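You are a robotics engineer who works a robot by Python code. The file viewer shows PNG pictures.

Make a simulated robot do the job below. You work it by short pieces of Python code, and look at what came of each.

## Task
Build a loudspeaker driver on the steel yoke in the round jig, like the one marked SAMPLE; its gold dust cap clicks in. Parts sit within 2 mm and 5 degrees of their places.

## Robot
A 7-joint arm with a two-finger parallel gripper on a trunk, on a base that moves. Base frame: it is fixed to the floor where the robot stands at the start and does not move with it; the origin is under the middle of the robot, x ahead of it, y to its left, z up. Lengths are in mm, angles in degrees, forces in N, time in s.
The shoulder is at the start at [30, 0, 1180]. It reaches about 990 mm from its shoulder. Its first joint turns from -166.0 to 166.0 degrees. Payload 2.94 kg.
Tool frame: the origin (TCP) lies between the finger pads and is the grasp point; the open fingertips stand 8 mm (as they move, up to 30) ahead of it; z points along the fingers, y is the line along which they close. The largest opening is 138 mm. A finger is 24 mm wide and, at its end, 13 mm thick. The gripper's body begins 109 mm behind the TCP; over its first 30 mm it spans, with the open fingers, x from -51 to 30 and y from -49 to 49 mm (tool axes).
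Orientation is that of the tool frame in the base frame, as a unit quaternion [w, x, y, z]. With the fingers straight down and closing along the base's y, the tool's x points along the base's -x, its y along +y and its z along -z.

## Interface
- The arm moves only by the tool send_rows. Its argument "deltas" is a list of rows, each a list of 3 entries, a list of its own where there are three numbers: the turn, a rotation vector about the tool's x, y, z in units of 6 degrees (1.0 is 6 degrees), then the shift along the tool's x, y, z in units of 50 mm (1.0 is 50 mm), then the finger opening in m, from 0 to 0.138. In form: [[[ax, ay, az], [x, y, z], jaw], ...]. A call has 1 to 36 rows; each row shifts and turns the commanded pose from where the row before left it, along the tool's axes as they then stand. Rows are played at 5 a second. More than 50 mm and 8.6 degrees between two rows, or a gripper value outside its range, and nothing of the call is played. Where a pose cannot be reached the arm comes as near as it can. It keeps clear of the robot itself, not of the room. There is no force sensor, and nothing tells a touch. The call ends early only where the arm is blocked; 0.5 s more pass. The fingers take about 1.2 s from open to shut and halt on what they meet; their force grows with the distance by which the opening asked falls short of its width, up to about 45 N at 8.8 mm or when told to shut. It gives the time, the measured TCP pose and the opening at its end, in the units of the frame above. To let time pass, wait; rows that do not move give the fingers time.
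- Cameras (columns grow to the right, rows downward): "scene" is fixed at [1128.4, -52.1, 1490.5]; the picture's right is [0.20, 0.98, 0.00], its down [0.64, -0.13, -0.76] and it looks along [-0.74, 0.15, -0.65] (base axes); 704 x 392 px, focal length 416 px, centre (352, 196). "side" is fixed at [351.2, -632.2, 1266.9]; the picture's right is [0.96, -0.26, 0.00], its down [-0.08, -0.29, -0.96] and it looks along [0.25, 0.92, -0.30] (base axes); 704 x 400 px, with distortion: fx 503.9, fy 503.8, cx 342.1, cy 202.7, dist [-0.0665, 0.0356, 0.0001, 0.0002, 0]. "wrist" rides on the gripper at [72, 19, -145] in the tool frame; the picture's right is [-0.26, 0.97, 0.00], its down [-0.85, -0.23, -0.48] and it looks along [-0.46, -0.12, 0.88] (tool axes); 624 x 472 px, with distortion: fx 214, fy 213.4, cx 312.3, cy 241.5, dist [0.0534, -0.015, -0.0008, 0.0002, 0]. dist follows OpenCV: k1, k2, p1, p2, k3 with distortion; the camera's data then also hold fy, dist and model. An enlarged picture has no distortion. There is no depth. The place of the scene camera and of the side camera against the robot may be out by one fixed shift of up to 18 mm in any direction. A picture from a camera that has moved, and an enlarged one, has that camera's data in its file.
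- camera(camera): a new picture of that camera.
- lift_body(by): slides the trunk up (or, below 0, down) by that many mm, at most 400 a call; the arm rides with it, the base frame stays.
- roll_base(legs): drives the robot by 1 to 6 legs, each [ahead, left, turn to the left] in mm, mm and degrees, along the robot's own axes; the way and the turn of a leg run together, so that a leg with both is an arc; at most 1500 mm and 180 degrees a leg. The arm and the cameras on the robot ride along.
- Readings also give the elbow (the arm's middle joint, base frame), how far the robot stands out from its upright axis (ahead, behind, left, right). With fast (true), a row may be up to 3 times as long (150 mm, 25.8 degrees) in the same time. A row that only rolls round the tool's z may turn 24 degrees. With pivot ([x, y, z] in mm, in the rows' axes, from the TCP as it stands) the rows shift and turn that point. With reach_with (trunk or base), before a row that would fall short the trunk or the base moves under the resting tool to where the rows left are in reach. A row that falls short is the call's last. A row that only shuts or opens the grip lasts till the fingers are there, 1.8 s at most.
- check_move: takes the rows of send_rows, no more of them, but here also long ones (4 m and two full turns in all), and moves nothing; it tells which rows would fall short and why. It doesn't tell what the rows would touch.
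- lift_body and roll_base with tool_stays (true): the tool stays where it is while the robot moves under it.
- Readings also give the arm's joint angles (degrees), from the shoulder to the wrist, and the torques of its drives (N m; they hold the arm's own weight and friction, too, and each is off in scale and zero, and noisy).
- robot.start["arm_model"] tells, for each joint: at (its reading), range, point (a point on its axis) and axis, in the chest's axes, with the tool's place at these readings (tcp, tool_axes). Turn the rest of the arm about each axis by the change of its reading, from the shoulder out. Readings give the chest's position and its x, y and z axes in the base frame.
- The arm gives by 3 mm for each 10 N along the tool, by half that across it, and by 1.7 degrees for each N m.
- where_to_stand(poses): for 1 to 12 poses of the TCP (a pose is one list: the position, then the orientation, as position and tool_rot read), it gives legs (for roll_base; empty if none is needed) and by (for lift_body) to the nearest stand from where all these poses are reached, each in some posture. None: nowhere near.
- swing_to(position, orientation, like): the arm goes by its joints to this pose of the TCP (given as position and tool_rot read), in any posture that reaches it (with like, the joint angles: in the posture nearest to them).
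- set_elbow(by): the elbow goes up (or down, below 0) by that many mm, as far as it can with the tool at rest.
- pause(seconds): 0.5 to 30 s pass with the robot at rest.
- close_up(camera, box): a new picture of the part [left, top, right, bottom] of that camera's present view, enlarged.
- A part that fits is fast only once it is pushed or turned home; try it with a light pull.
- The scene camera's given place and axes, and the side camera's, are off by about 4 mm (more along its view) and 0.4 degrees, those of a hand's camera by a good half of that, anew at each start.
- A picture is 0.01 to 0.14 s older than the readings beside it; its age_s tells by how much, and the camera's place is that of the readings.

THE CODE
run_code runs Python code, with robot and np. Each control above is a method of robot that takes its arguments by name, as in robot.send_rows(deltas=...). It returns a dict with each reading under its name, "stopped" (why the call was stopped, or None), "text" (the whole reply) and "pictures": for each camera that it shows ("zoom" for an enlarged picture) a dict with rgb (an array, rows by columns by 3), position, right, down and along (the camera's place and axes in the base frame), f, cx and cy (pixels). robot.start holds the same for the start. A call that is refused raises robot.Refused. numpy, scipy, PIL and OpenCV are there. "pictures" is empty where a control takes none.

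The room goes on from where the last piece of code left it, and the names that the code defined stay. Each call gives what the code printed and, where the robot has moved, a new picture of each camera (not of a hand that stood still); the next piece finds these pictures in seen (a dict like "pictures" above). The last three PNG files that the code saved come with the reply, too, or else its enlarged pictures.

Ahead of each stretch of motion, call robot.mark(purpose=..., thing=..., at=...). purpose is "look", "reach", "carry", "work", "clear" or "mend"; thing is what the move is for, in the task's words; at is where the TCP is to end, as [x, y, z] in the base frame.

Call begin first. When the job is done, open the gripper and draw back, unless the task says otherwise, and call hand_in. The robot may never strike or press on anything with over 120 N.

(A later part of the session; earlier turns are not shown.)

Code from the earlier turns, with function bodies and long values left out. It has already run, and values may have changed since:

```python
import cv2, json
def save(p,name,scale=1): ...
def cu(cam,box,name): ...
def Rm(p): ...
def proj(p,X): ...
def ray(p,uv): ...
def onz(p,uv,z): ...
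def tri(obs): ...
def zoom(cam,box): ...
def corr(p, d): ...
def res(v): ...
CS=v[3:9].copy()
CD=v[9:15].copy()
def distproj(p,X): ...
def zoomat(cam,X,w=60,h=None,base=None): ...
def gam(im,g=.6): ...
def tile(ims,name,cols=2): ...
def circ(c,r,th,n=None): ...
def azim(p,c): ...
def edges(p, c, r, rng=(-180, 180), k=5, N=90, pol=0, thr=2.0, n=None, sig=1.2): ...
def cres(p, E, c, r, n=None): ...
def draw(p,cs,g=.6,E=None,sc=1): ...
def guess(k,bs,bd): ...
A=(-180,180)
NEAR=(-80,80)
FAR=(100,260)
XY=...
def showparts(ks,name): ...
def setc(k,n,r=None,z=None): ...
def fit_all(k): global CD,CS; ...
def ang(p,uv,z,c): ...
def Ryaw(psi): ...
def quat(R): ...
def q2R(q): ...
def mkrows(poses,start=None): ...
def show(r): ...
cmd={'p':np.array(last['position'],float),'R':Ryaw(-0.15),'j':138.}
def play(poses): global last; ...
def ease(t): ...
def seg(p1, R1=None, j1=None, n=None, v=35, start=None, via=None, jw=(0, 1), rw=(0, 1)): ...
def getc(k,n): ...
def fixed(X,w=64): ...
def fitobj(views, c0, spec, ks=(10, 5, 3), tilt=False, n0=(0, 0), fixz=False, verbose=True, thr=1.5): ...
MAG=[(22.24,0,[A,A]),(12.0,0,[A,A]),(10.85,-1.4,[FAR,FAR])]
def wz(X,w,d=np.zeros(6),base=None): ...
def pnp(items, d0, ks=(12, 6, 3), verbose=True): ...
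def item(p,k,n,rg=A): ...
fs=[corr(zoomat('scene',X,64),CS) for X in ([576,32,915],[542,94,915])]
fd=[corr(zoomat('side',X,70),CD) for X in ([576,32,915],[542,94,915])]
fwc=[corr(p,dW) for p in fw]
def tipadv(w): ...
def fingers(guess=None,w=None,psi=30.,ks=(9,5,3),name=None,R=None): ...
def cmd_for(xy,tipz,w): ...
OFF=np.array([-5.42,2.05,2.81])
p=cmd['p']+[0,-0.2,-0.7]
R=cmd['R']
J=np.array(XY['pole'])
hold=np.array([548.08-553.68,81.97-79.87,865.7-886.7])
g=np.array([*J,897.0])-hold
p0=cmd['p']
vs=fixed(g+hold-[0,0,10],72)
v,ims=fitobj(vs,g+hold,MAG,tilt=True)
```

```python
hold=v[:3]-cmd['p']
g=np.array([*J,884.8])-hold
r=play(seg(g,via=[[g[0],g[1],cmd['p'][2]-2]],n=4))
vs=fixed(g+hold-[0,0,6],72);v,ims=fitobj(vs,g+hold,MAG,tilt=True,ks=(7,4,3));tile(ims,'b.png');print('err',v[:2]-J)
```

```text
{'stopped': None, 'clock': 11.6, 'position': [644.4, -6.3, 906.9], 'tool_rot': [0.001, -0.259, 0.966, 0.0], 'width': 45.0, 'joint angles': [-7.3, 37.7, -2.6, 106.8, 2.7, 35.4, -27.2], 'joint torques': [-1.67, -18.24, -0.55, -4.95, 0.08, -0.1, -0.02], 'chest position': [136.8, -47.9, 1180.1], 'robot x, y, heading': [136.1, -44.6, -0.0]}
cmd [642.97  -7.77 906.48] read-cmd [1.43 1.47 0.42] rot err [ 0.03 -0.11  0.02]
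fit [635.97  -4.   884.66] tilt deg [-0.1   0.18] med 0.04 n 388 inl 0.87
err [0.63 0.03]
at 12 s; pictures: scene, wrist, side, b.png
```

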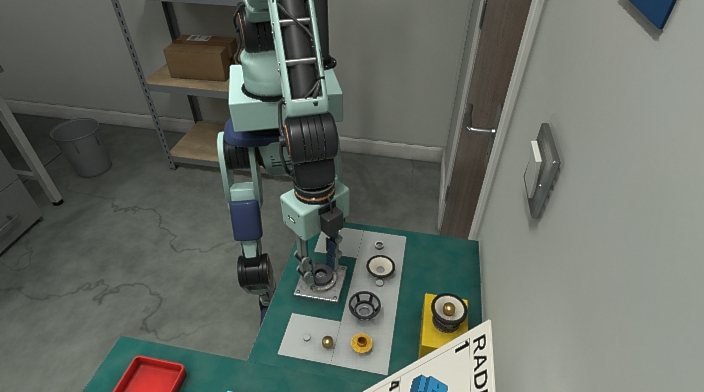

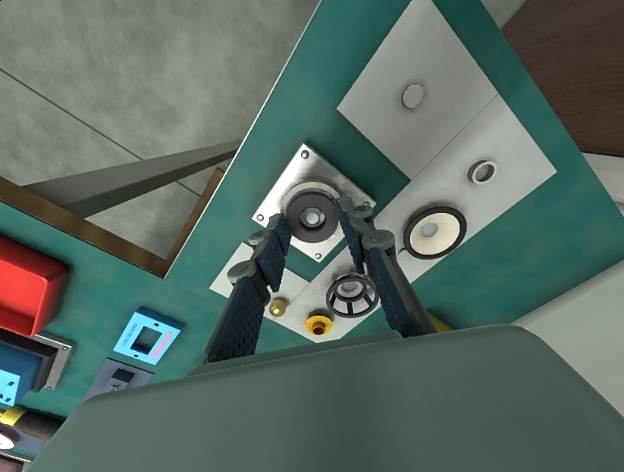

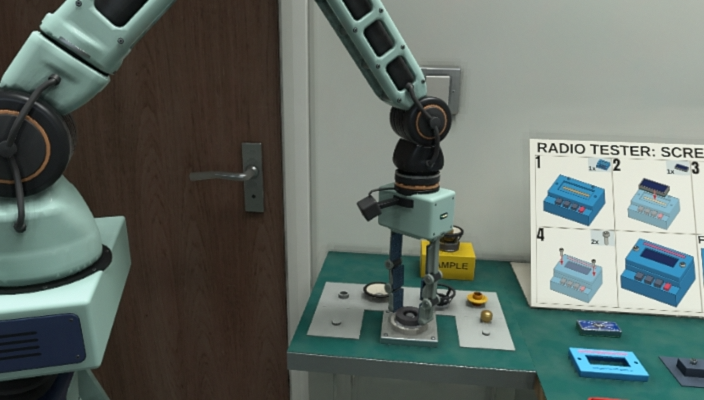

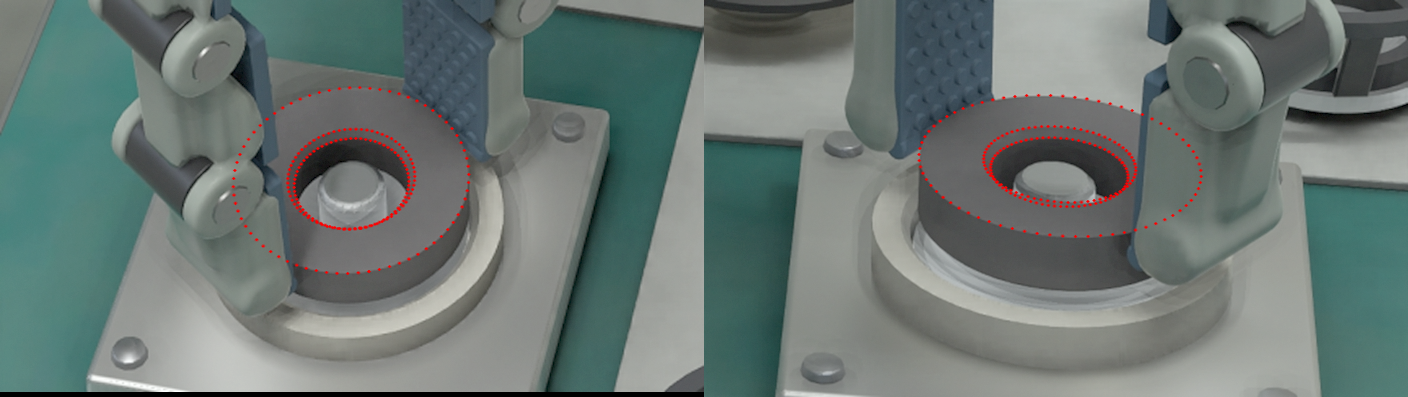

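```python
hold=v[:3]-cmd['p']
g=np.array([*J,879.2])-hold
r=play(seg(g,via=[[g[0],g[1],cmd['p'][2]-1]],n=3))
vs=fixed([*J,875],72);v,ims=fitobj(vs,[*J,879.8],MAG,tilt=True,ks=(7,4,3));tile(ims,'b.png');print('err',v[:2]-J)
tip,u,ims=fingers(guess=cmd['p']+[-6.8,3.6,2.8],name='a.png')
# the basket, measured before the reach
BAS=[(28.14,0,[A,A]),(24.12,0,[A,A]),(28.19,-2.9,[(-50,50),(-70,70)]),(19.7,-21.9,[(-40,40),(-70,70)])]
vs=fixed([*XY['basket'],872],72);vb,ims=fitobj(vs,[*XY['basket'],880.3],BAS,ks=(7,4,3));tile(ims,'c.png')
```

```text
{'stopped': None, 'clock': 12.7, 'position': [643.8, -6.8, 901.5], 'tool_rot': [0.001, -0.259, 0.966, 0.001], 'width': 45.0, 'joint angles': [-7.0, 38.3, -2.5, 106.8, 2.8, 34.8, -27.4], 'joint torques': [-1.47, -17.78, -1.23, -4.98, -0.11, -0.12, -0.01], 'chest position': [136.8, -47.9, 1180.1], 'robot x, y, heading': [136.1, -44.5, -0.0]}
cmd [642.34  -7.8  901.01] read-cmd [1.46 1.   0.49] rot err [ 0.14 -0.08  0.02]
fit [635.38  -4.39 879.34] tilt deg [-0.07 -0.03] med 0.036 n 390 inl 0.89
err [ 0.04 -0.36]
fingers: tip centre [635.81  -4.66 874.93] gap 44.7 dyaw,roll [-0.33  0.58] inl 0.8 OFF now [-6.67  3.39  2.55]
fit [715.09  61.19 880.29] tilt deg [ 0. -0.] med 0.045 n 382 inl 0.85
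at 13 s; pictures: scene, wrist, side, b.png, a.png, c.png
```

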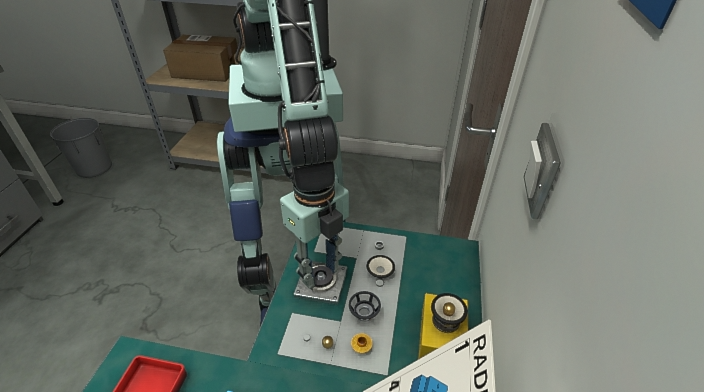

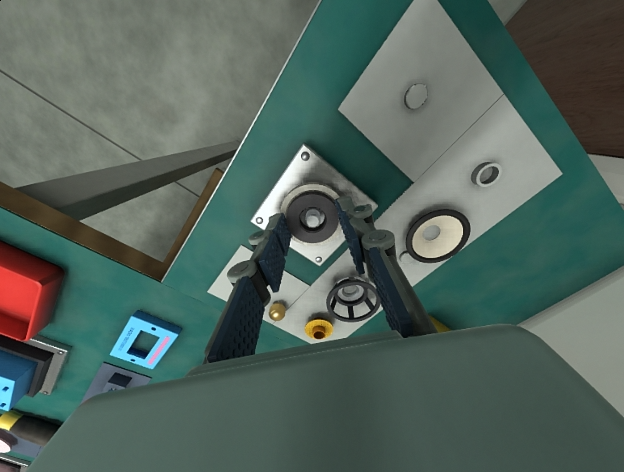

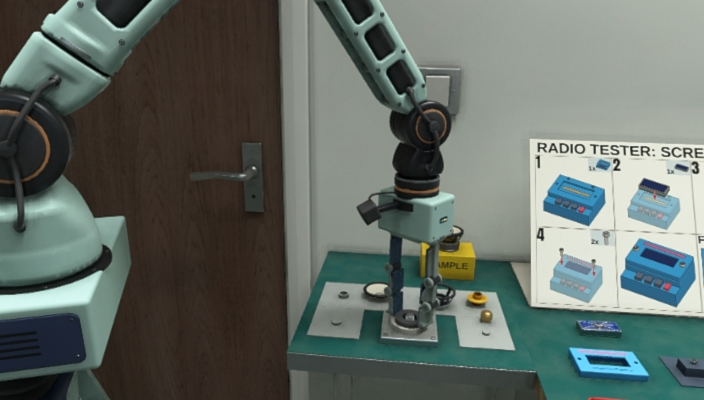

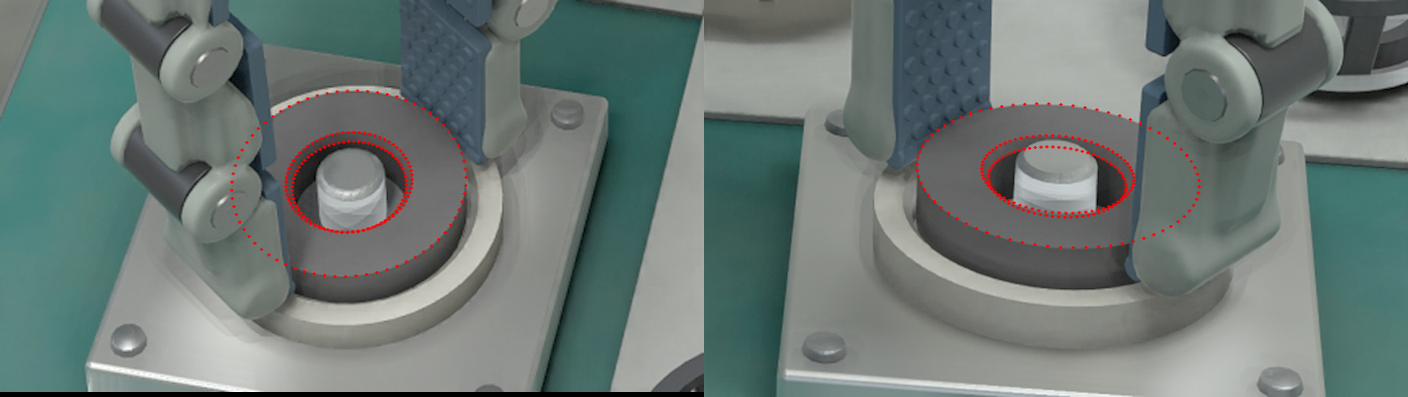

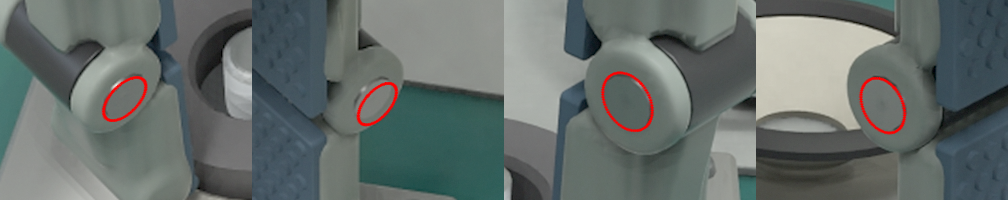

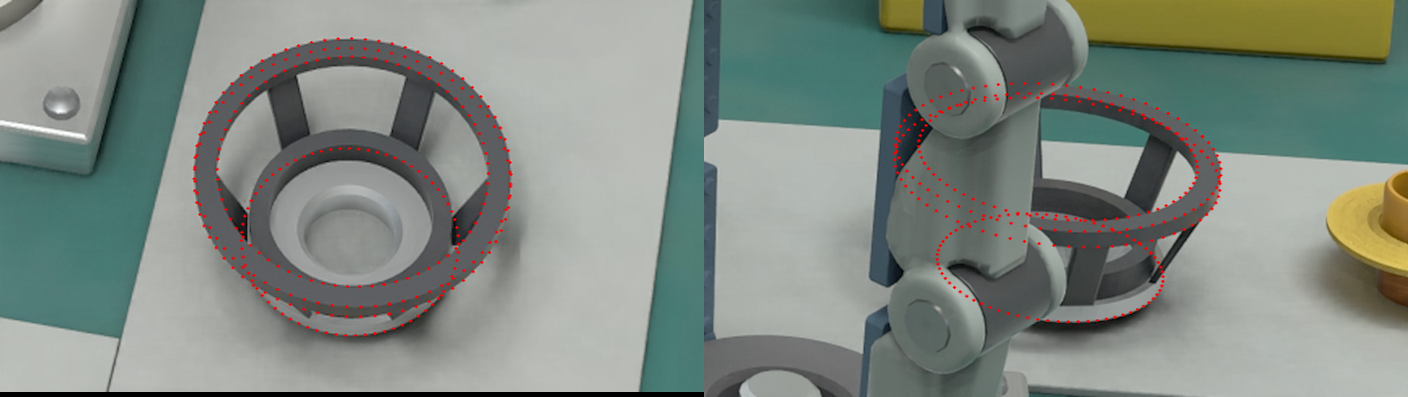

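```python
OFF=np.array([-6.9,3.4,2.6]);OFFJ=OFF.copy();zmag=879.4
p0=cmd['p'];R=cmd['R']
robot.mark(purpose='clear',thing='magnet ring',at=[float(p0[0]),float(p0[1]),float(p0[2]+20)])
r=play([(p0,R,47),(p0,R,53)])
g=cmd_for(vb[:2],889,68)
robot.mark(purpose='reach',thing='basket',at=[float(g[0]),float(g[1]),float(g[2]-17)])
r=play(seg(g,Ryaw(11),68,via=[p0+[0,0,35],p0+[0,0,45],g+[0,0,22]],n=9,jw=(0,.6),rw=(.2,.95)))
tip,u,ims=fingers(name='a.png')
vs=fixed([*XY['basket'],872],72);vb,ims=fitobj(vs,vb[:3],BAS,ks=(7,4,3))
vs=fixed([*J,875],72);v,ims2=fitobj(vs,[*J,879.4],MAG,tilt=True,ks=(5,3));tile(ims+ims2,'c.png')
```

```text
{'stopped': None, 'clock': 13.4, 'position': [643.9, -6.8, 901.5], 'tool_rot': [0.001, -0.259, 0.966, 0.0], 'width': 52.4, 'joint angles': [-7.1, 38.3, -2.6, 106.8, 2.8, 34.7, -27.3], 'joint torques': [-1.38, -17.52, -0.55, -4.54, 0.1, -0.03, -0.05], 'chest position': [136.8, -48.0, 1180.1], 'robot x, y, heading': [136.1, -44.6, -0.0]}
cmd [642.34  -7.8  901.01] read-cmd [1.56 1.   0.49] rot err [ 0.03 -0.11  0.02]
{'stopped': None, 'clock': 15.8, 'position': [724.3, 58.2, 913.1], 'tool_rot': [-0.001, -0.097, 0.995, 0.0], 'width': 67.6, 'joint angles': [-16.7, 47.8, -8.4, 85.3, 8.4, 47.7, -5.9], 'joint torques': [-1.26, -21.2, -1.35, -5.55, -0.02, -0.12, -0.07], 'chest position': [136.8, -47.9, 1180.0], 'robot x, y, heading': [136.1, -44.5, -0.0]}
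cmd [721.99  57.79 912.4 ] read-cmd [2.31 0.41 0.7 ] rot err [-0.01  0.11  0.14]
fingers: tip centre [715.3   60.79 888.58] gap 67.05 dyaw,roll [ 0.28 -0.06] inl 0.91 OFF now [-6.69  2.97  2.24]
fit [715.1   61.21 880.31] tilt deg [ 0. -0.] med 0.039 n 410 inl 0.89
fit [635.5  -4.3 879.3] tilt deg [ 0.02 -0.06] med 0.037 n 432 inl 0.91
at 16 s; pictures: scene, wrist, side, a.png, c.png
```

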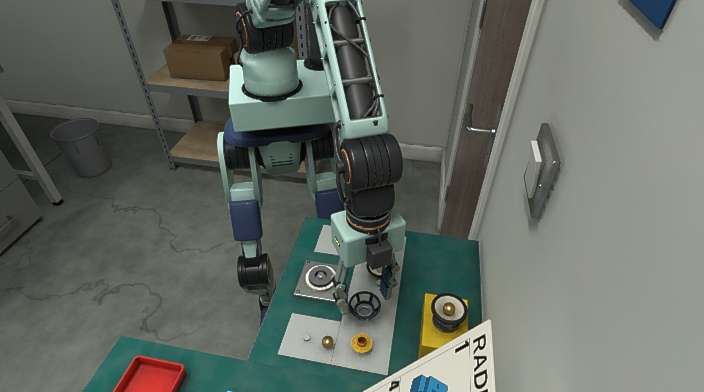

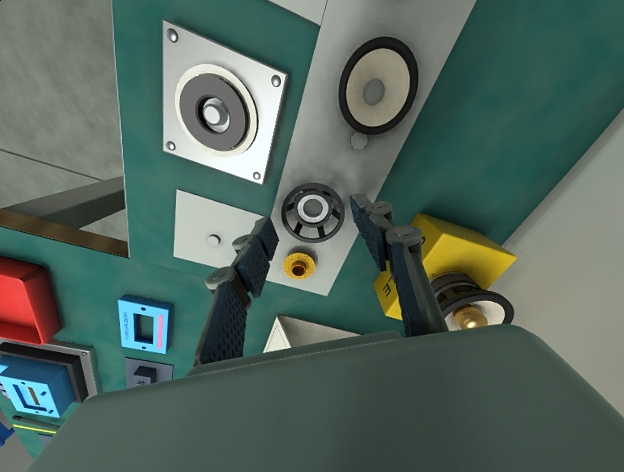

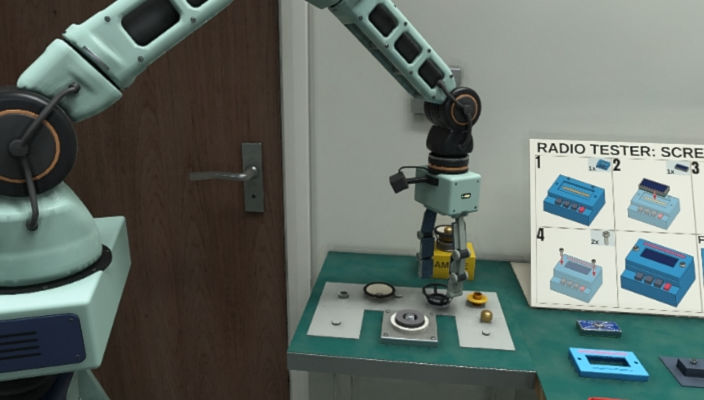

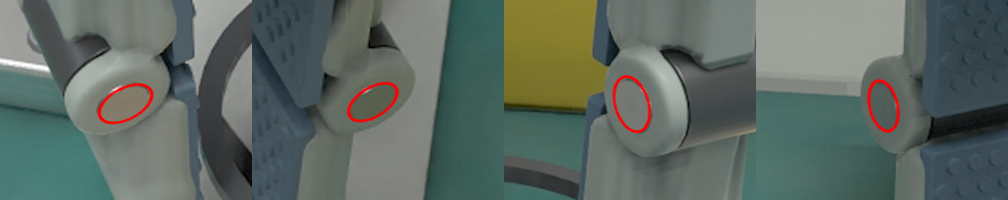

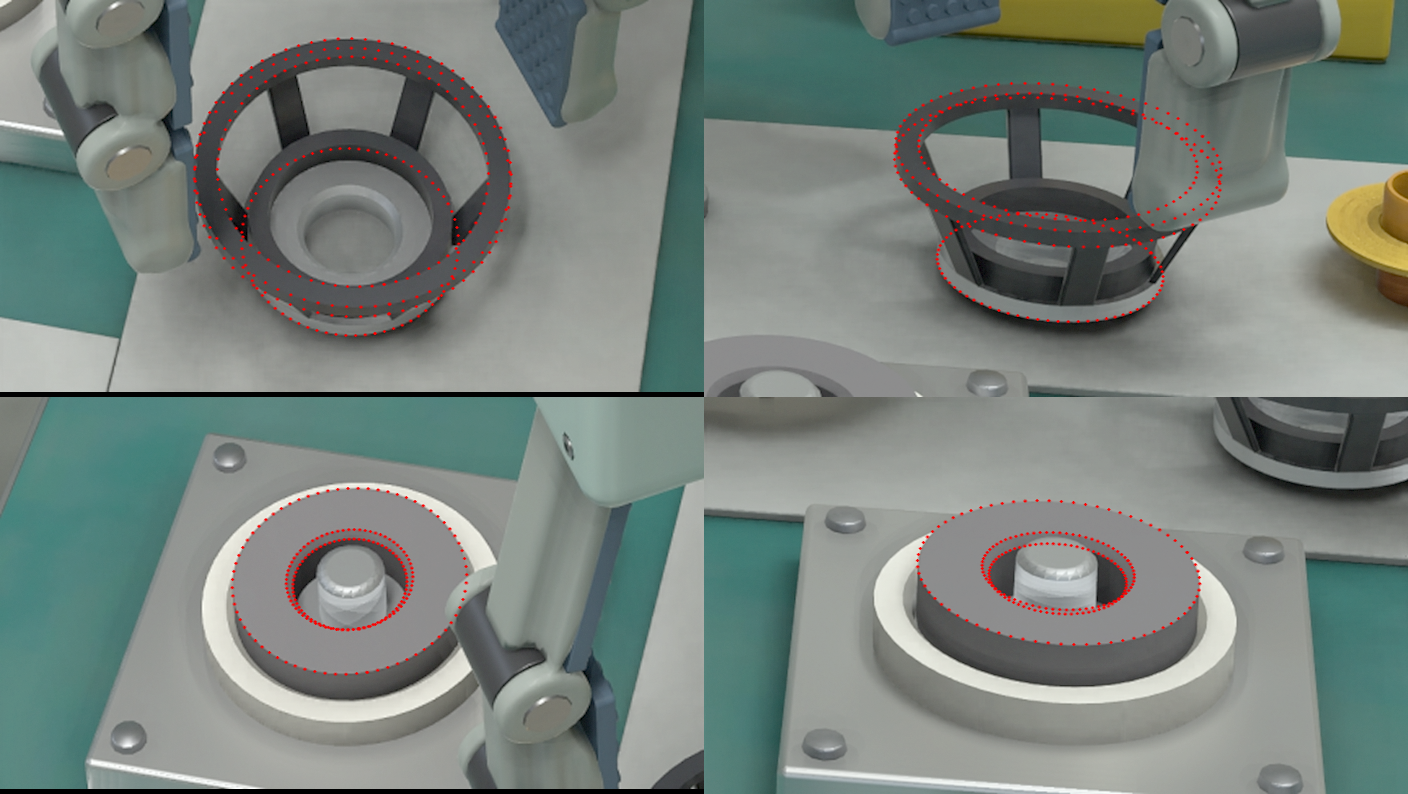

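```python
OFF=np.array([-6.6,3.0,2.4])
g=cmd_for(vb[:2],872.5,56.5);R=cmd['R']
r=play(seg(g,n=4)+[(g,R,62),(g,R,56),(g,R,51)])
vs=fixed([*XY['basket'],872],72);vb,ims=fitobj(vs,vb[:3],BAS,ks=(7,4,3),tilt=True);tile(ims,'c.png')
```

```text
{'stopped': None, 'clock': 18.0, 'position': [723.1, 59.2, 897.6], 'tool_rot': [-0.001, -0.097, 0.995, 0.0], 'width': 56.7, 'joint angles': [-16.6, 49.2, -8.1, 85.5, 8.5, 46.1, -6.0], 'joint torques': [-1.05, -20.98, -1.53, -5.62, 0.04, -0.09, -0.04], 'chest position': [136.8, -47.9, 1180.0], 'robot x, y, heading': [136.1, -44.6, -0.0]}
cmd [721.7   58.21 897.59] read-cmd [1.4  0.99 0.01] rot err [-0.01  0.11  0.14]
fit [715.45  62.1  880.32] tilt deg [0.05 0.02] med 0.049 n 378 inl 0.81
at 18 s; pictures: scene, wrist, side, c.png
```

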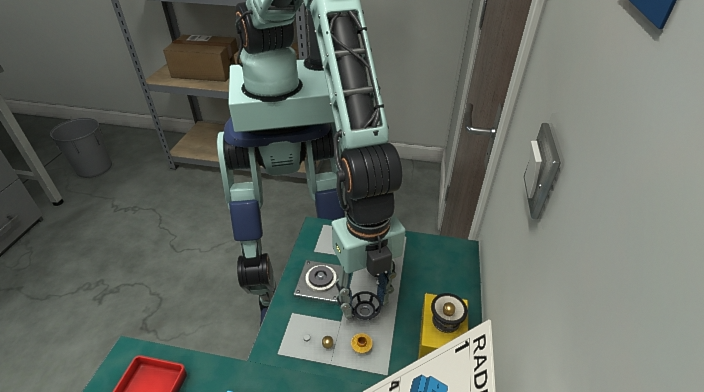

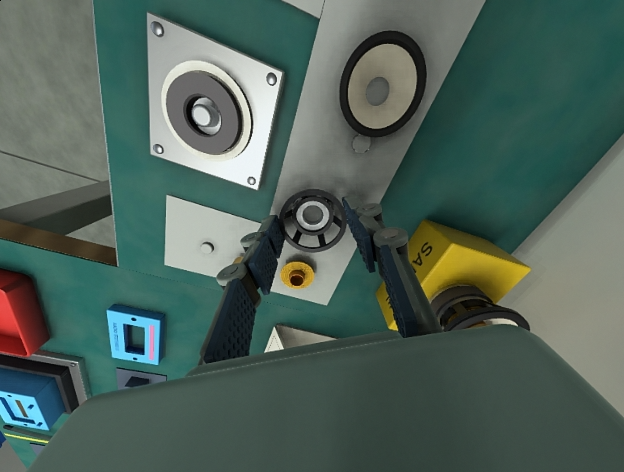

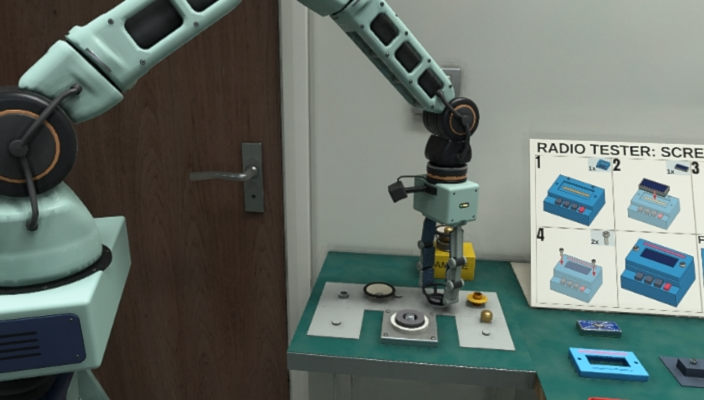

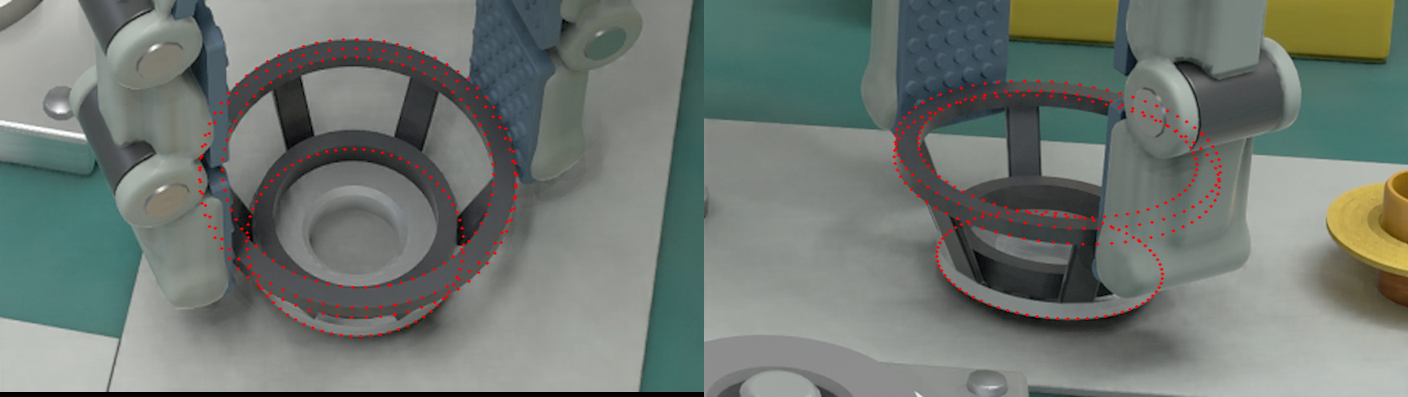

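```python
M=np.array([635.45,-4.2])
hold=vb[:3]-cmd['p'];print(hold)
hold[:2]=[-6.5,3.6]
g=np.array([*M,911.5])-hold
robot.mark(purpose='carry',thing='basket',at=[float(g[0]),float(g[1]),float(g[2]-10)])
p0=cmd['p']
r=play(seg(g,Ryaw(30),via=[p0+[0,0,45],p0+[0,0,55],g+[0,0,22]],n=10,rw=(.2,.95)))
vs=fixed(g+hold-[0,0,16],80);v,ims=fitobj(vs,g+hold,BAS,tilt=True);tile(ims,'b.png');print('err',v[:2]-M)
```

```text
[ -6.26   3.89 -17.27]
{'stopped': None, 'clock': 20.3, 'position': [643.3, -7.2, 929.8], 'tool_rot': [-0.001, -0.259, 0.966, 0.001], 'width': 56.7, 'joint angles': [-8.2, 34.9, -3.9, 106.7, 3.7, 38.6, -28.0], 'joint torques': [-1.36, -17.42, -0.75, -5.24, 0.07, 0.0, -0.05], 'chest position': [136.9, -48.0, 1180.0], 'robot x, y, heading': [136.1, -44.5, -0.0]}
cmd [641.95  -7.8  928.77] read-cmd [1.35 0.6  1.03] rot err [0.08 0.14 0.02]
fit [635.1   -3.42 912.43] tilt deg [ 0.14 -0.09] med 0.051 n 384 inl 0.83
err [-0.35  0.78]
at 20 s; pictures: scene, wrist, side, b.png
```

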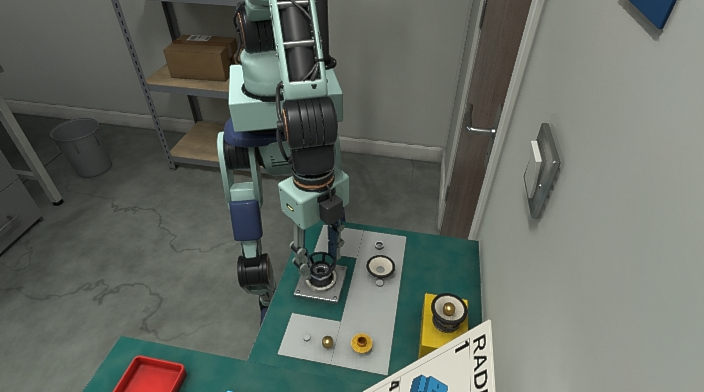

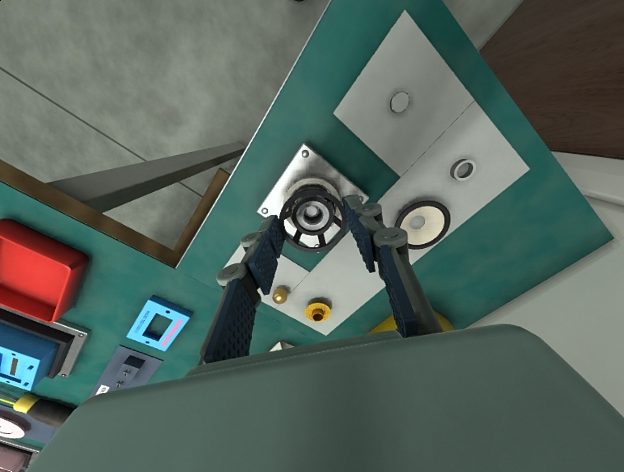

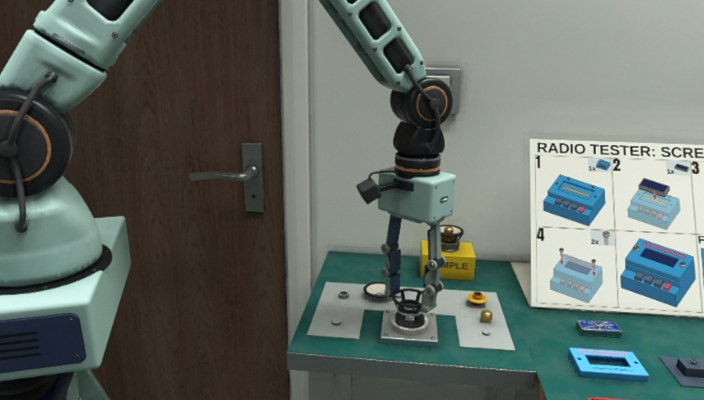

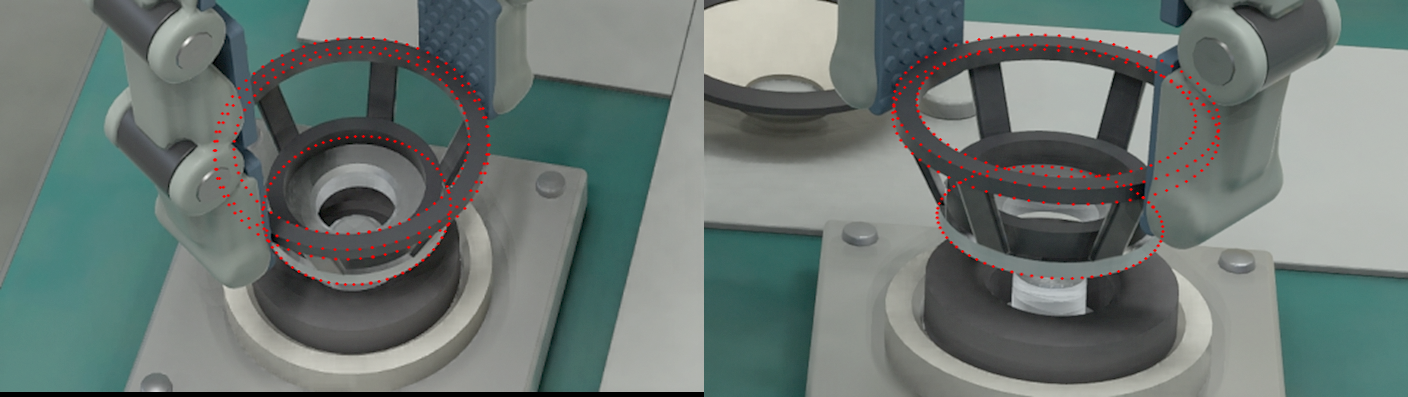

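```python
hold=v[:3]-cmd['p']
g=np.array([*M,900.8])-hold+[-0.2,0,0]
r=play(seg(g,via=[[g[0],g[1],cmd['p'][2]-2]],n=5))
vs=fixed([*M,886],80);v,ims=fitobj(vs,[*M,901.2],BAS,tilt=True,ks=(7,4,3));tile(ims,'b.png');print('err',v[:2]-M)
COIL=[(17.26,-7.75,[FAR,[(100,140),(220,260)]]),(16.9,-9.1,[NEAR,NEAR]),(6.68,0,[A,A]),(8.35,-7.4,[NEAR,NEAR]),(7.77,-19.8,[None,(-70,70)])]
vs=fixed([*XY['coil'],866],60);vc,ims=fitobj(vs,[*XY['coil'],875.33],COIL,ks=(7,4,3));tile(ims+[gam(p['rgb']) for p in vs],'c.png')
```

```text
{'stopped': None, 'clock': 21.6, 'position': [642.4, -6.6, 918.9], 'tool_rot': [0.0, -0.258, 0.966, 0.001], 'width': 56.7, 'joint angles': [-8.0, 36.3, -3.8, 106.7, 3.8, 37.3, -28.1], 'joint torques': [-1.66, -15.55, -0.57, -4.97, 0.0, -0.2, 0.01], 'chest position': [136.6, -48.0, 1180.0], 'robot x, y, heading': [136.1, -44.6, -0.0]}
cmd [642.1   -8.58 917.14] read-cmd [0.3  1.98 1.76] rot err [ 0.11  0.03 -0.09]
fit [635.72  -4.2  901.13] tilt deg [ 0.14 -0.13] med 0.054 n 387 inl 0.87
err [ 0.27 -0.  ]
fit [778.03  41.89 875.24] tilt deg [ 0. -0.] med 0.03 n 440 inl 0.95
at 22 s; pictures: scene, wrist, side, b.png, c.png
```

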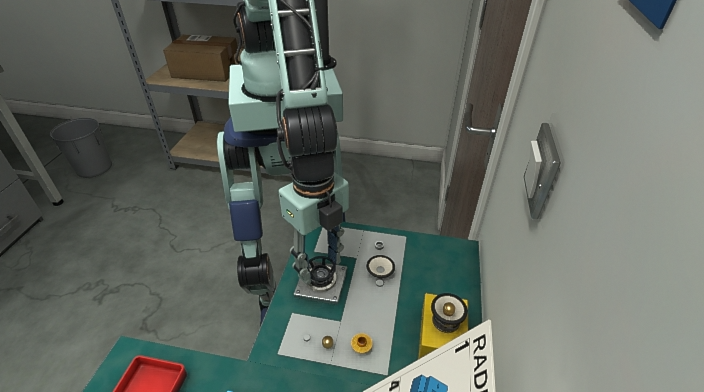

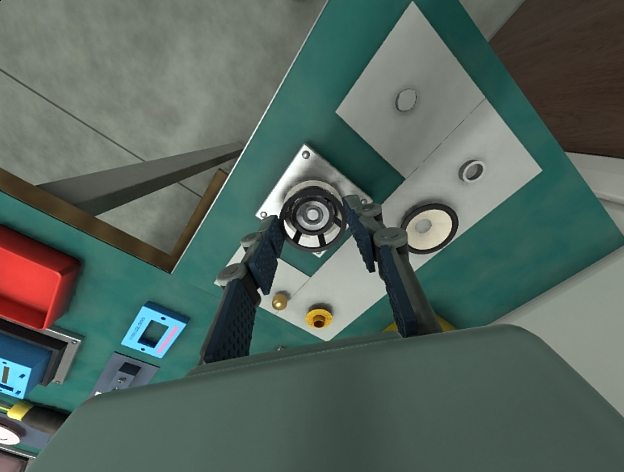

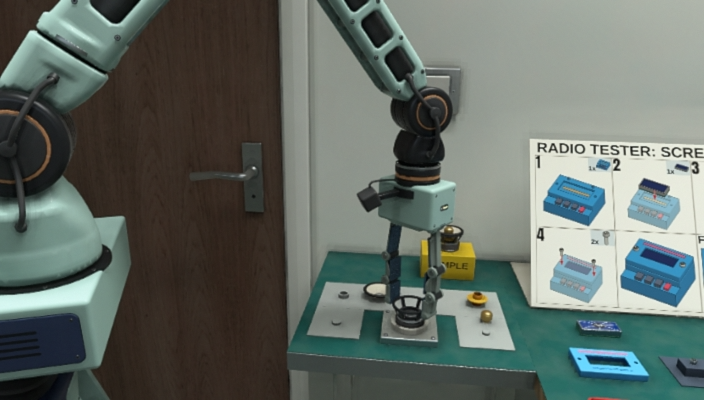

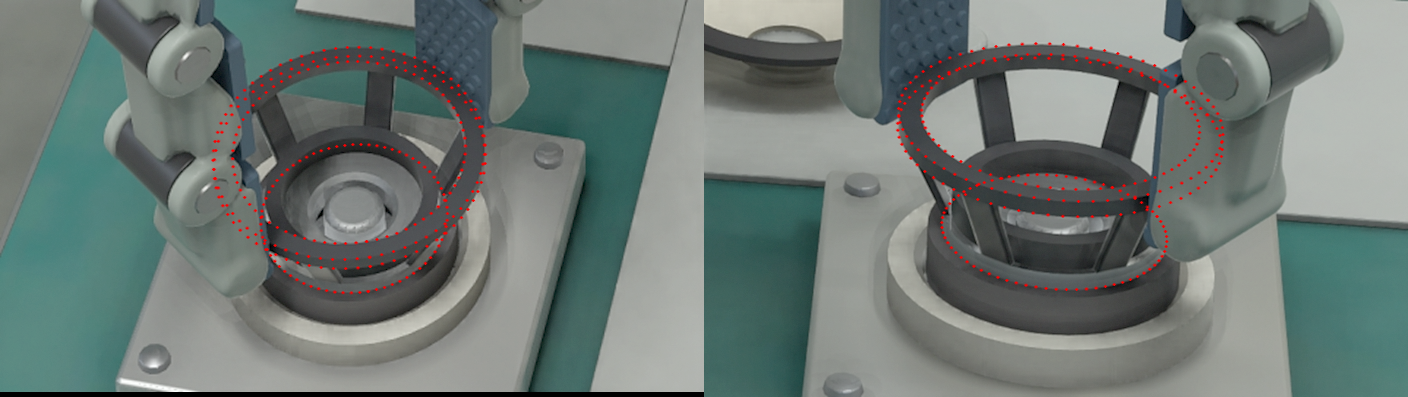

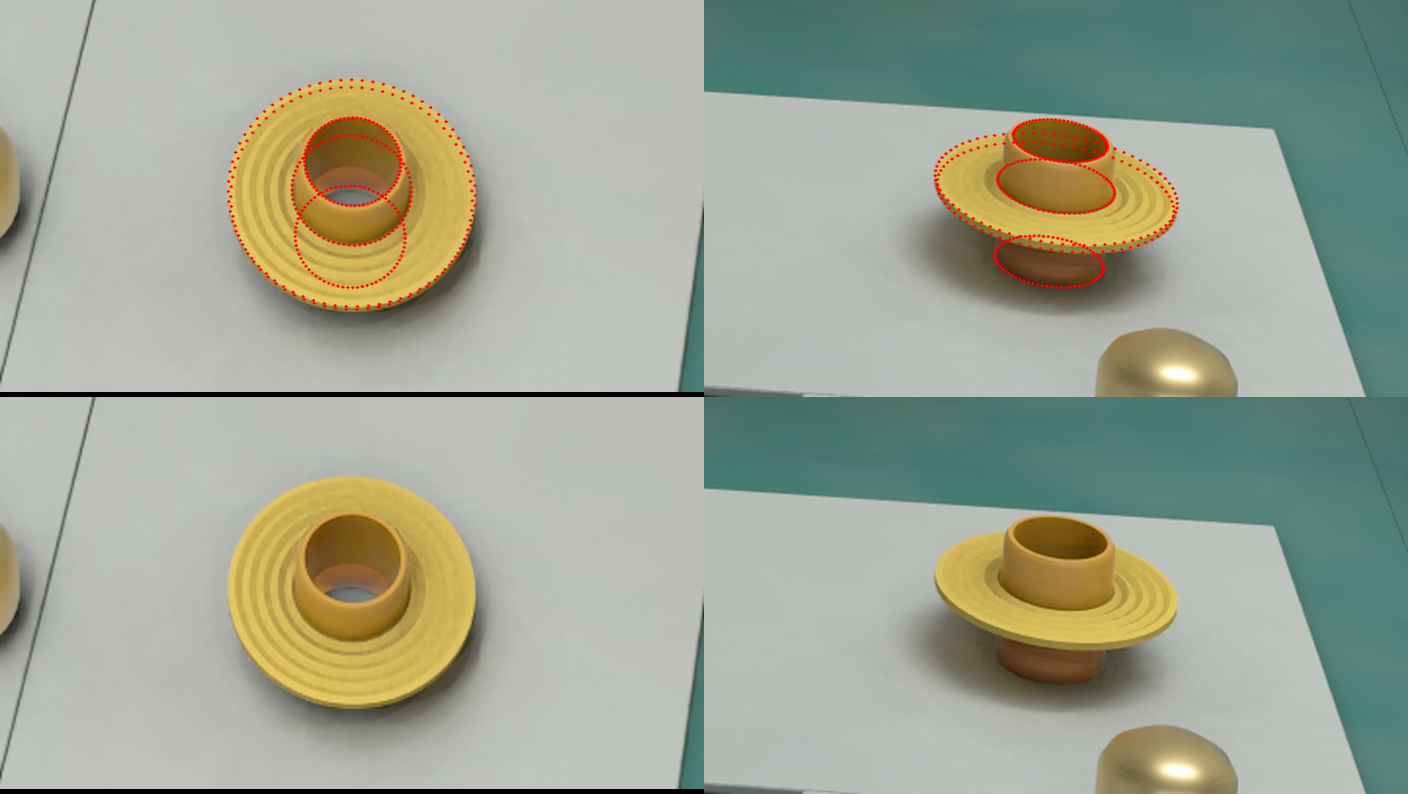

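```python
B=v[:3].copy()
Rt=Ryaw(30.15);Ot=np.array([551.21,63.6,897.19])
def onplane(p,uv,x):
    d=ray(p,uv);n=Rt[:,0];t=((Ot+x*n-p['position'])@n)/(d@n);return Rt.T@(p['position']+t*d-Ot)
for uv in [(114,131),(128,125),(160,115),(200,113),(213,122),(222,150),(240,178)]: print('w+',onplane(fwc[1],uv,11))
for uv in [(420,89),(405,92),(375,95),(335,113),(330,125),(328,150)]: print('w-',onplane(fwc[0],uv,11))
for uv in [(272,334),(255,325),(238,315),(226,290),(228,265),(232,240),(230,200)]: print('side+',onplane(fd[1],uv,11))
for uv in [(362,277),(378,272),(398,258),(406,235),(405,200),(406,160)]: print('scene+',onplane(fs[1],uv,-11))
tip,u,ims=fingers(guess=cmd['p']+[-6.6,4.2,2.8],name='c.png')
Xn=tip+cmd['R']@[0,-35,-10];Xf=tip+cmd['R']@[0,35,-10]
T=[corr(zoomat('scene',Xn,40),CS),corr(zoomat('scene',Xf,40),CS),corr(zoomat('side',Xn,44),CD),corr(zoomat('side',Xf,44),CD)]
ims=[]
for p in T:
    im=gam(p['rgb']).copy()
    for sy in(-1,1):
        c=np.array([[x,sy*(28.2+y),z] for z in(0,-5) for x,y in[(-12,0),(12,0),(12,13),(-12,13)]])@cmd['R'].T+tip
        uv=proj(p,c)
        for k0 in(0,4): cv2.polylines(im,[(uv[k0:k0+4]*16).astype(np.int32)],True,(255,0,0),1,cv2.LINE_AA,4)
    ims.append(im)
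tile(ims,'a.png')
```

```text
w+ [11.   29.17  1.38]
w+ [11.   31.26  2.36]
w+ [11.   35.84  3.05]
w+ [11.   40.75 -0.42]
w+ [11.   41.55 -5.3 ]
w+ [ 11.    40.49 -16.31]
w+ [ 11.    40.46 -26.84]
w- [ 11.   -29.26   0.84]
w- [ 11.   -31.6    1.23]
w- [ 11.   -36.59   3.35]
w- [ 11.   -42.09   0.03]
w- [ 11.   -41.85  -4.48]
w- [ 11.   -39.99 -14.11]
side+ [11.   30.83  0.14]
side+ [11.   34.83 -0.05]
side+ [11.   38.85 -0.41]
side+ [11.   41.66 -3.92]
side+ [11.   41.14 -8.6 ]
side+ [ 11.    40.15 -13.42]
side+ [ 11.    40.55 -20.41]
scene+ [-11.    30.43  -0.05]
scene+ [-11.    34.52   1.35]
scene+ [-11.    39.61   1.05]
scene+ [-11.    41.49  -3.69]
scene+ [-11.    40.9  -13.06]
scene+ [-11.    40.8  -23.24]
fingers: tip centre [634.92  -4.04 892.96] gap 56.28 dyaw,roll [ 0.14 -0.14] inl 0.79 OFF now [-7.15  4.48  3.29]
at 22 s; pictures: c.png, a.png
```

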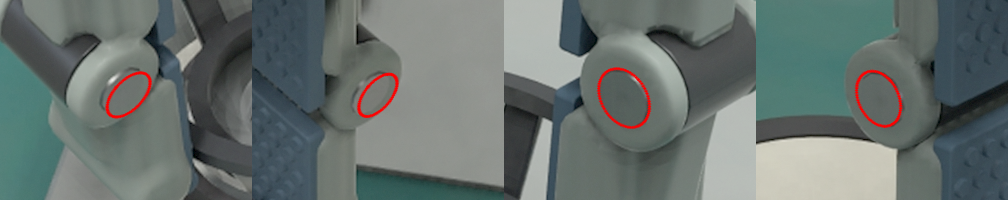

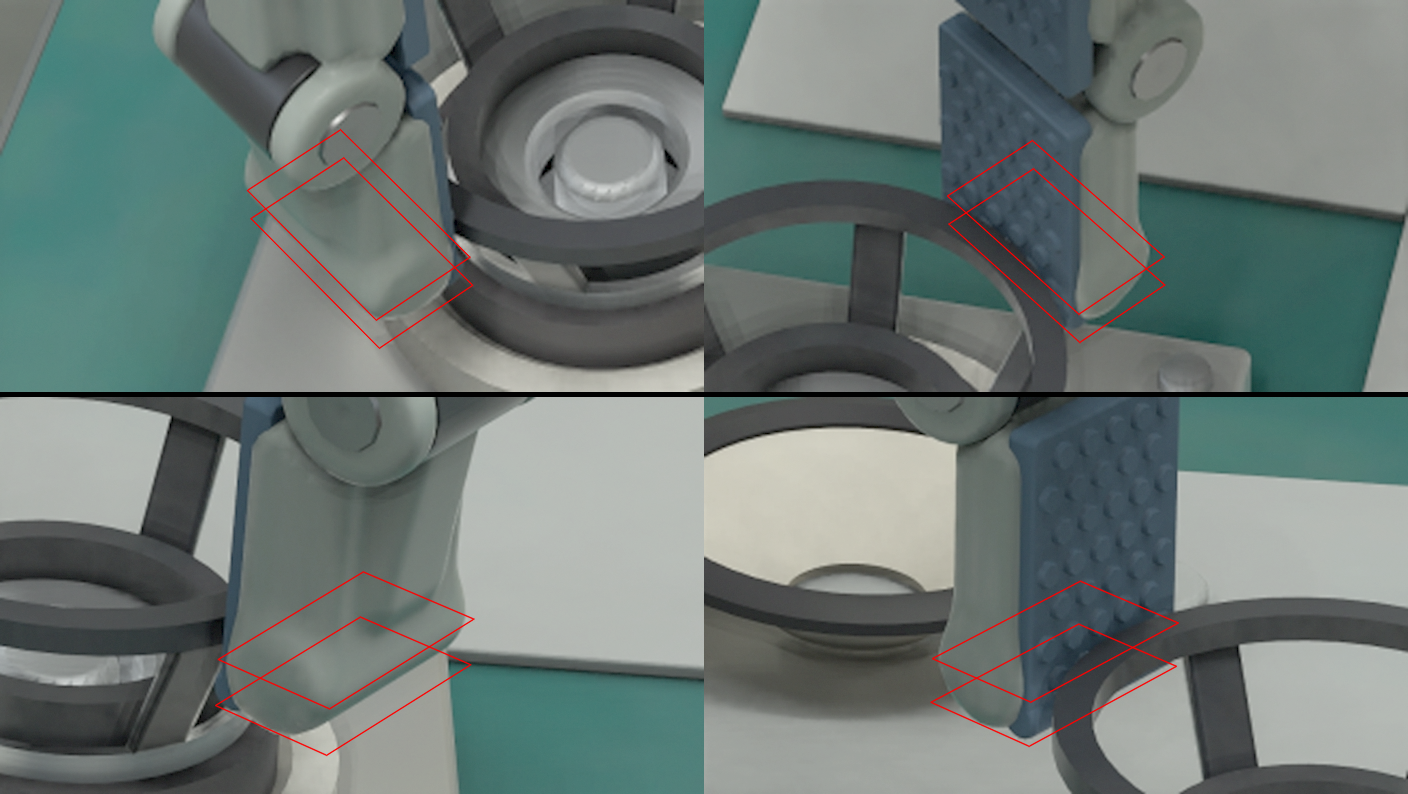

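```python
p0=cmd['p'];R=cmd['R']
robot.mark(purpose='clear',thing='basket',at=[float(p0[0]),float(p0[1]),float(p0[2]+20)])
r=play([(p0,R,59),(p0,R,65)])
OFF=np.array([-6.6,3.3,2.3])
g=cmd_for(vc[:2],884,28)
robot.mark(purpose='reach',thing='voice coil with spider',at=[float(g[0]),float(g[1]),float(g[2]-12)])
r=play(seg(g,None,28,via=[p0+[0,0,42],p0+[0,0,50],g+[0,0,42]],n=11,jw=(.36,.8)))
tip,u,ims=fingers(name='a.png')
vs=fixed([*XY['coil'],870],64);vc,ims=fitobj(vs,vc[:3],COIL,ks=(7,4,3))
vs=fixed([*M,888],72);v,ims2=fitobj(vs,B,BAS,tilt=True,ks=(5,3));tile(ims+ims2,'c.png')
```

```text
{'stopped': None, 'clock': 22.4, 'position': [643.0, -7.7, 919.3], 'tool_rot': [0.0, -0.258, 0.966, 0.001], 'width': 64.9, 'joint angles': [-8.1, 36.4, -3.8, 106.7, 3.8, 37.1, -28.1], 'joint torques': [-1.2, -17.74, -0.51, -4.79, 0.05, -0.05, -0.04], 'chest position': [136.8, -48.0, 1180.0], 'robot x, y, heading': [136.1, -44.6, -0.0]}
cmd [642.1   -8.58 917.14] read-cmd [0.9  0.88 2.16] rot err [ 0.11  0.03 -0.09]
{'stopped': None, 'clock': 25.1, 'position': [786.1, 39.5, 913.4], 'tool_rot': [0.002, -0.258, 0.966, 0.001], 'width': 28.2, 'joint angles': [-9.9, 55.7, -3.1, 68.8, 3.3, 55.4, -23.7], 'joint torques': [-1.31, -23.22, -0.65, -6.31, 0.08, -0.1, -0.1], 'chest position': [136.8, -48.0, 1180.0], 'robot x, y, heading': [136.1, -44.6, -0.0]}
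cmd [784.63  38.59 911.38] read-cmd [1.47 0.91 2.02] rot err [ 0.17 -0.19 -0.09]
fingers: tip centre [778.97  40.87 884.07] gap 25.86 dyaw,roll [-0.    2.34] inl 0.81 OFF now [-6.27  3.33  2.34]
fit [778.    41.84 875.26] tilt deg [ 0. -0.] med 0.038 n 403 inl 0.88
fit [635.68  -4.21 901.08] tilt deg [ 0.03 -0.13] med 0.039 n 379 inl 0.89
at 25 s; pictures: scene, wrist, side, a.png, c.png
```

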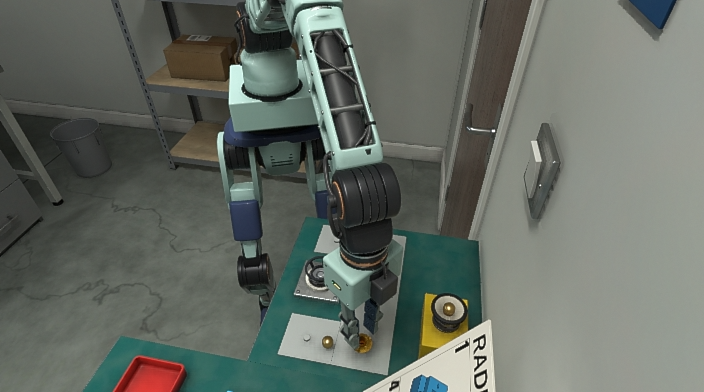

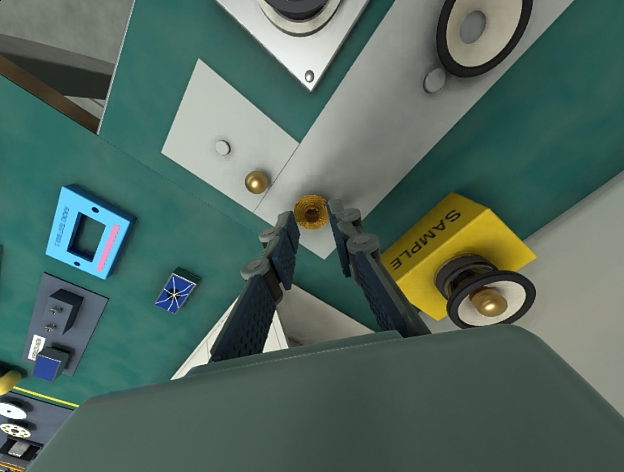

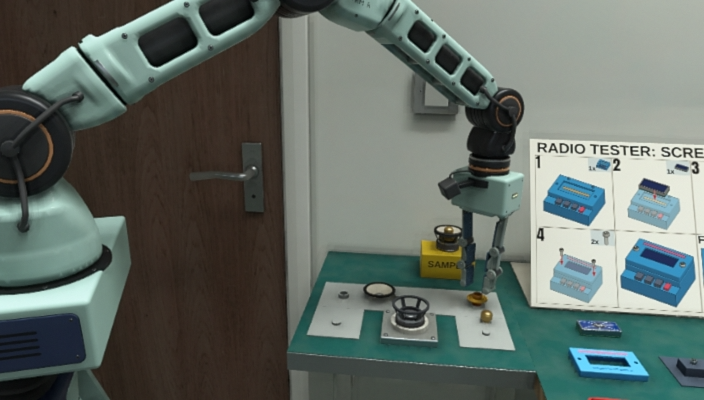

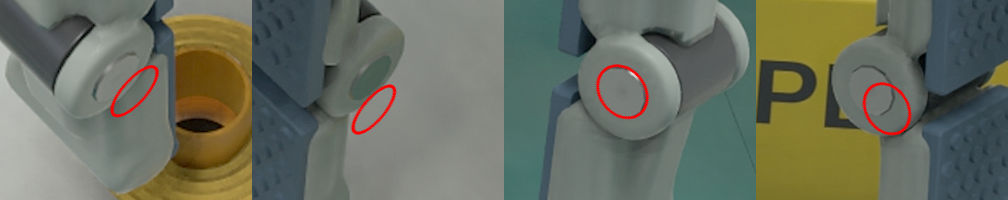

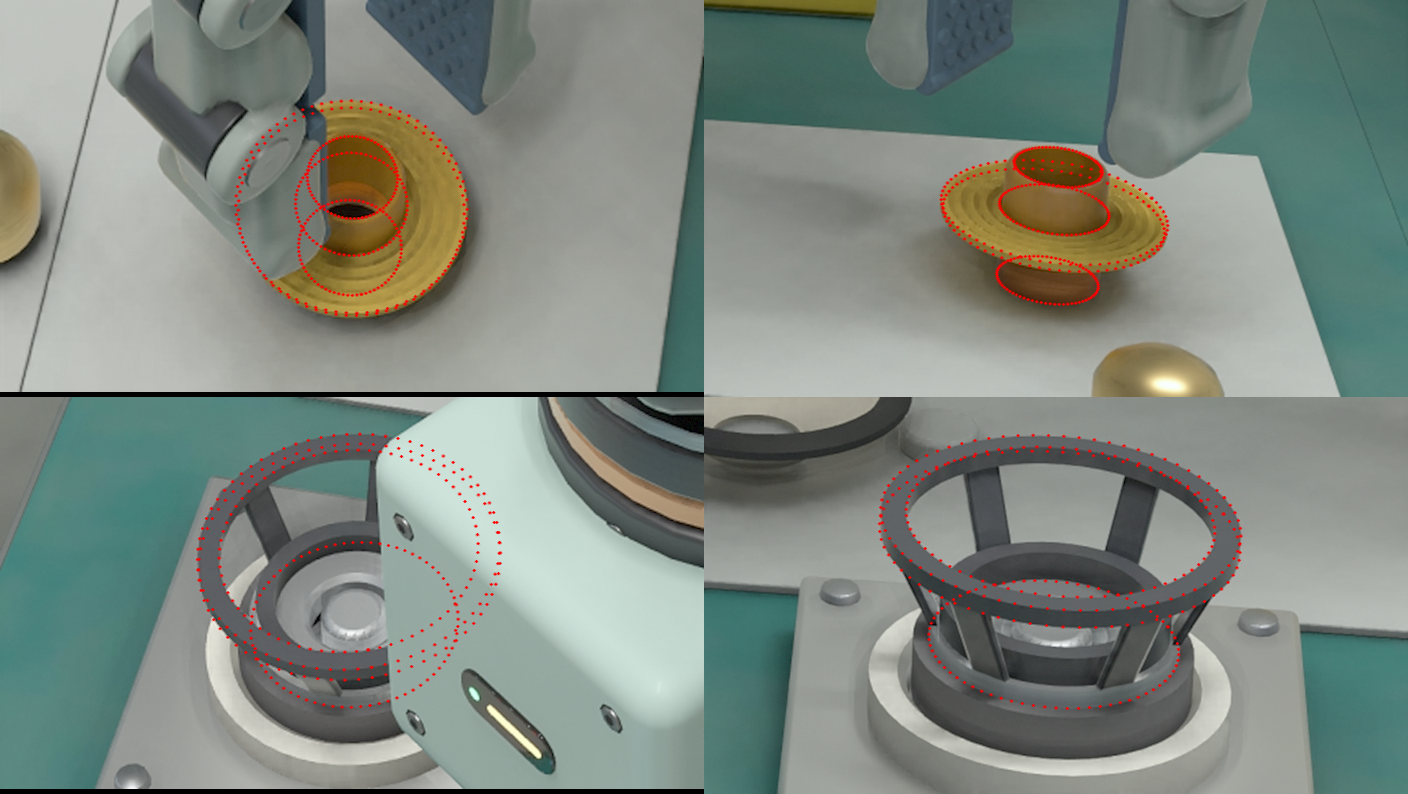

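```python
tip,u,ims=fingers(guess=cmd['p']+[-7.6,2.8,4.3],name='c.png',ks=(7,5,3))
def tipviews(tip,w,name,W=44):
    Xn=tip+cmd['R']@[0,-w/2-5,-12];Xf=tip+cmd['R']@[0,w/2+5,-12]
    T=[corr(zoomat('scene',Xn,W),CS),corr(zoomat('scene',Xf,W),CS),corr(zoomat('side',Xn,W*1.2),CD),corr(zoomat('side',Xf,W*1.2),CD)]
    ims=[]
    for p in T:
        im=gam(p['rgb']).copy()
        for sy in(-1,1):
            c=np.array([[x,sy*w/2,z] for x,z in[(-11.5,0),(11.5,0),(11.5,-31),(-11.5,-31)]])@cmd['R'].T+tip
            cv2.polylines(im,[((proj(p,c)-.5)*16).astype(np.int32)],True,(255,0,0),1,cv2.LINE_AA,4)
        ims.append(im)
    tile(ims,name);return T
T=tipviews(tip,27.7,'a.png')
```

```text
fingers: tip centre [776.06  41.62 886.37] gap 28.78 dyaw,roll [-0.29 -0.02] inl 0.8 OFF now [-8.57  3.02  4.67]
at 25 s; pictures: c.png, a.png
```

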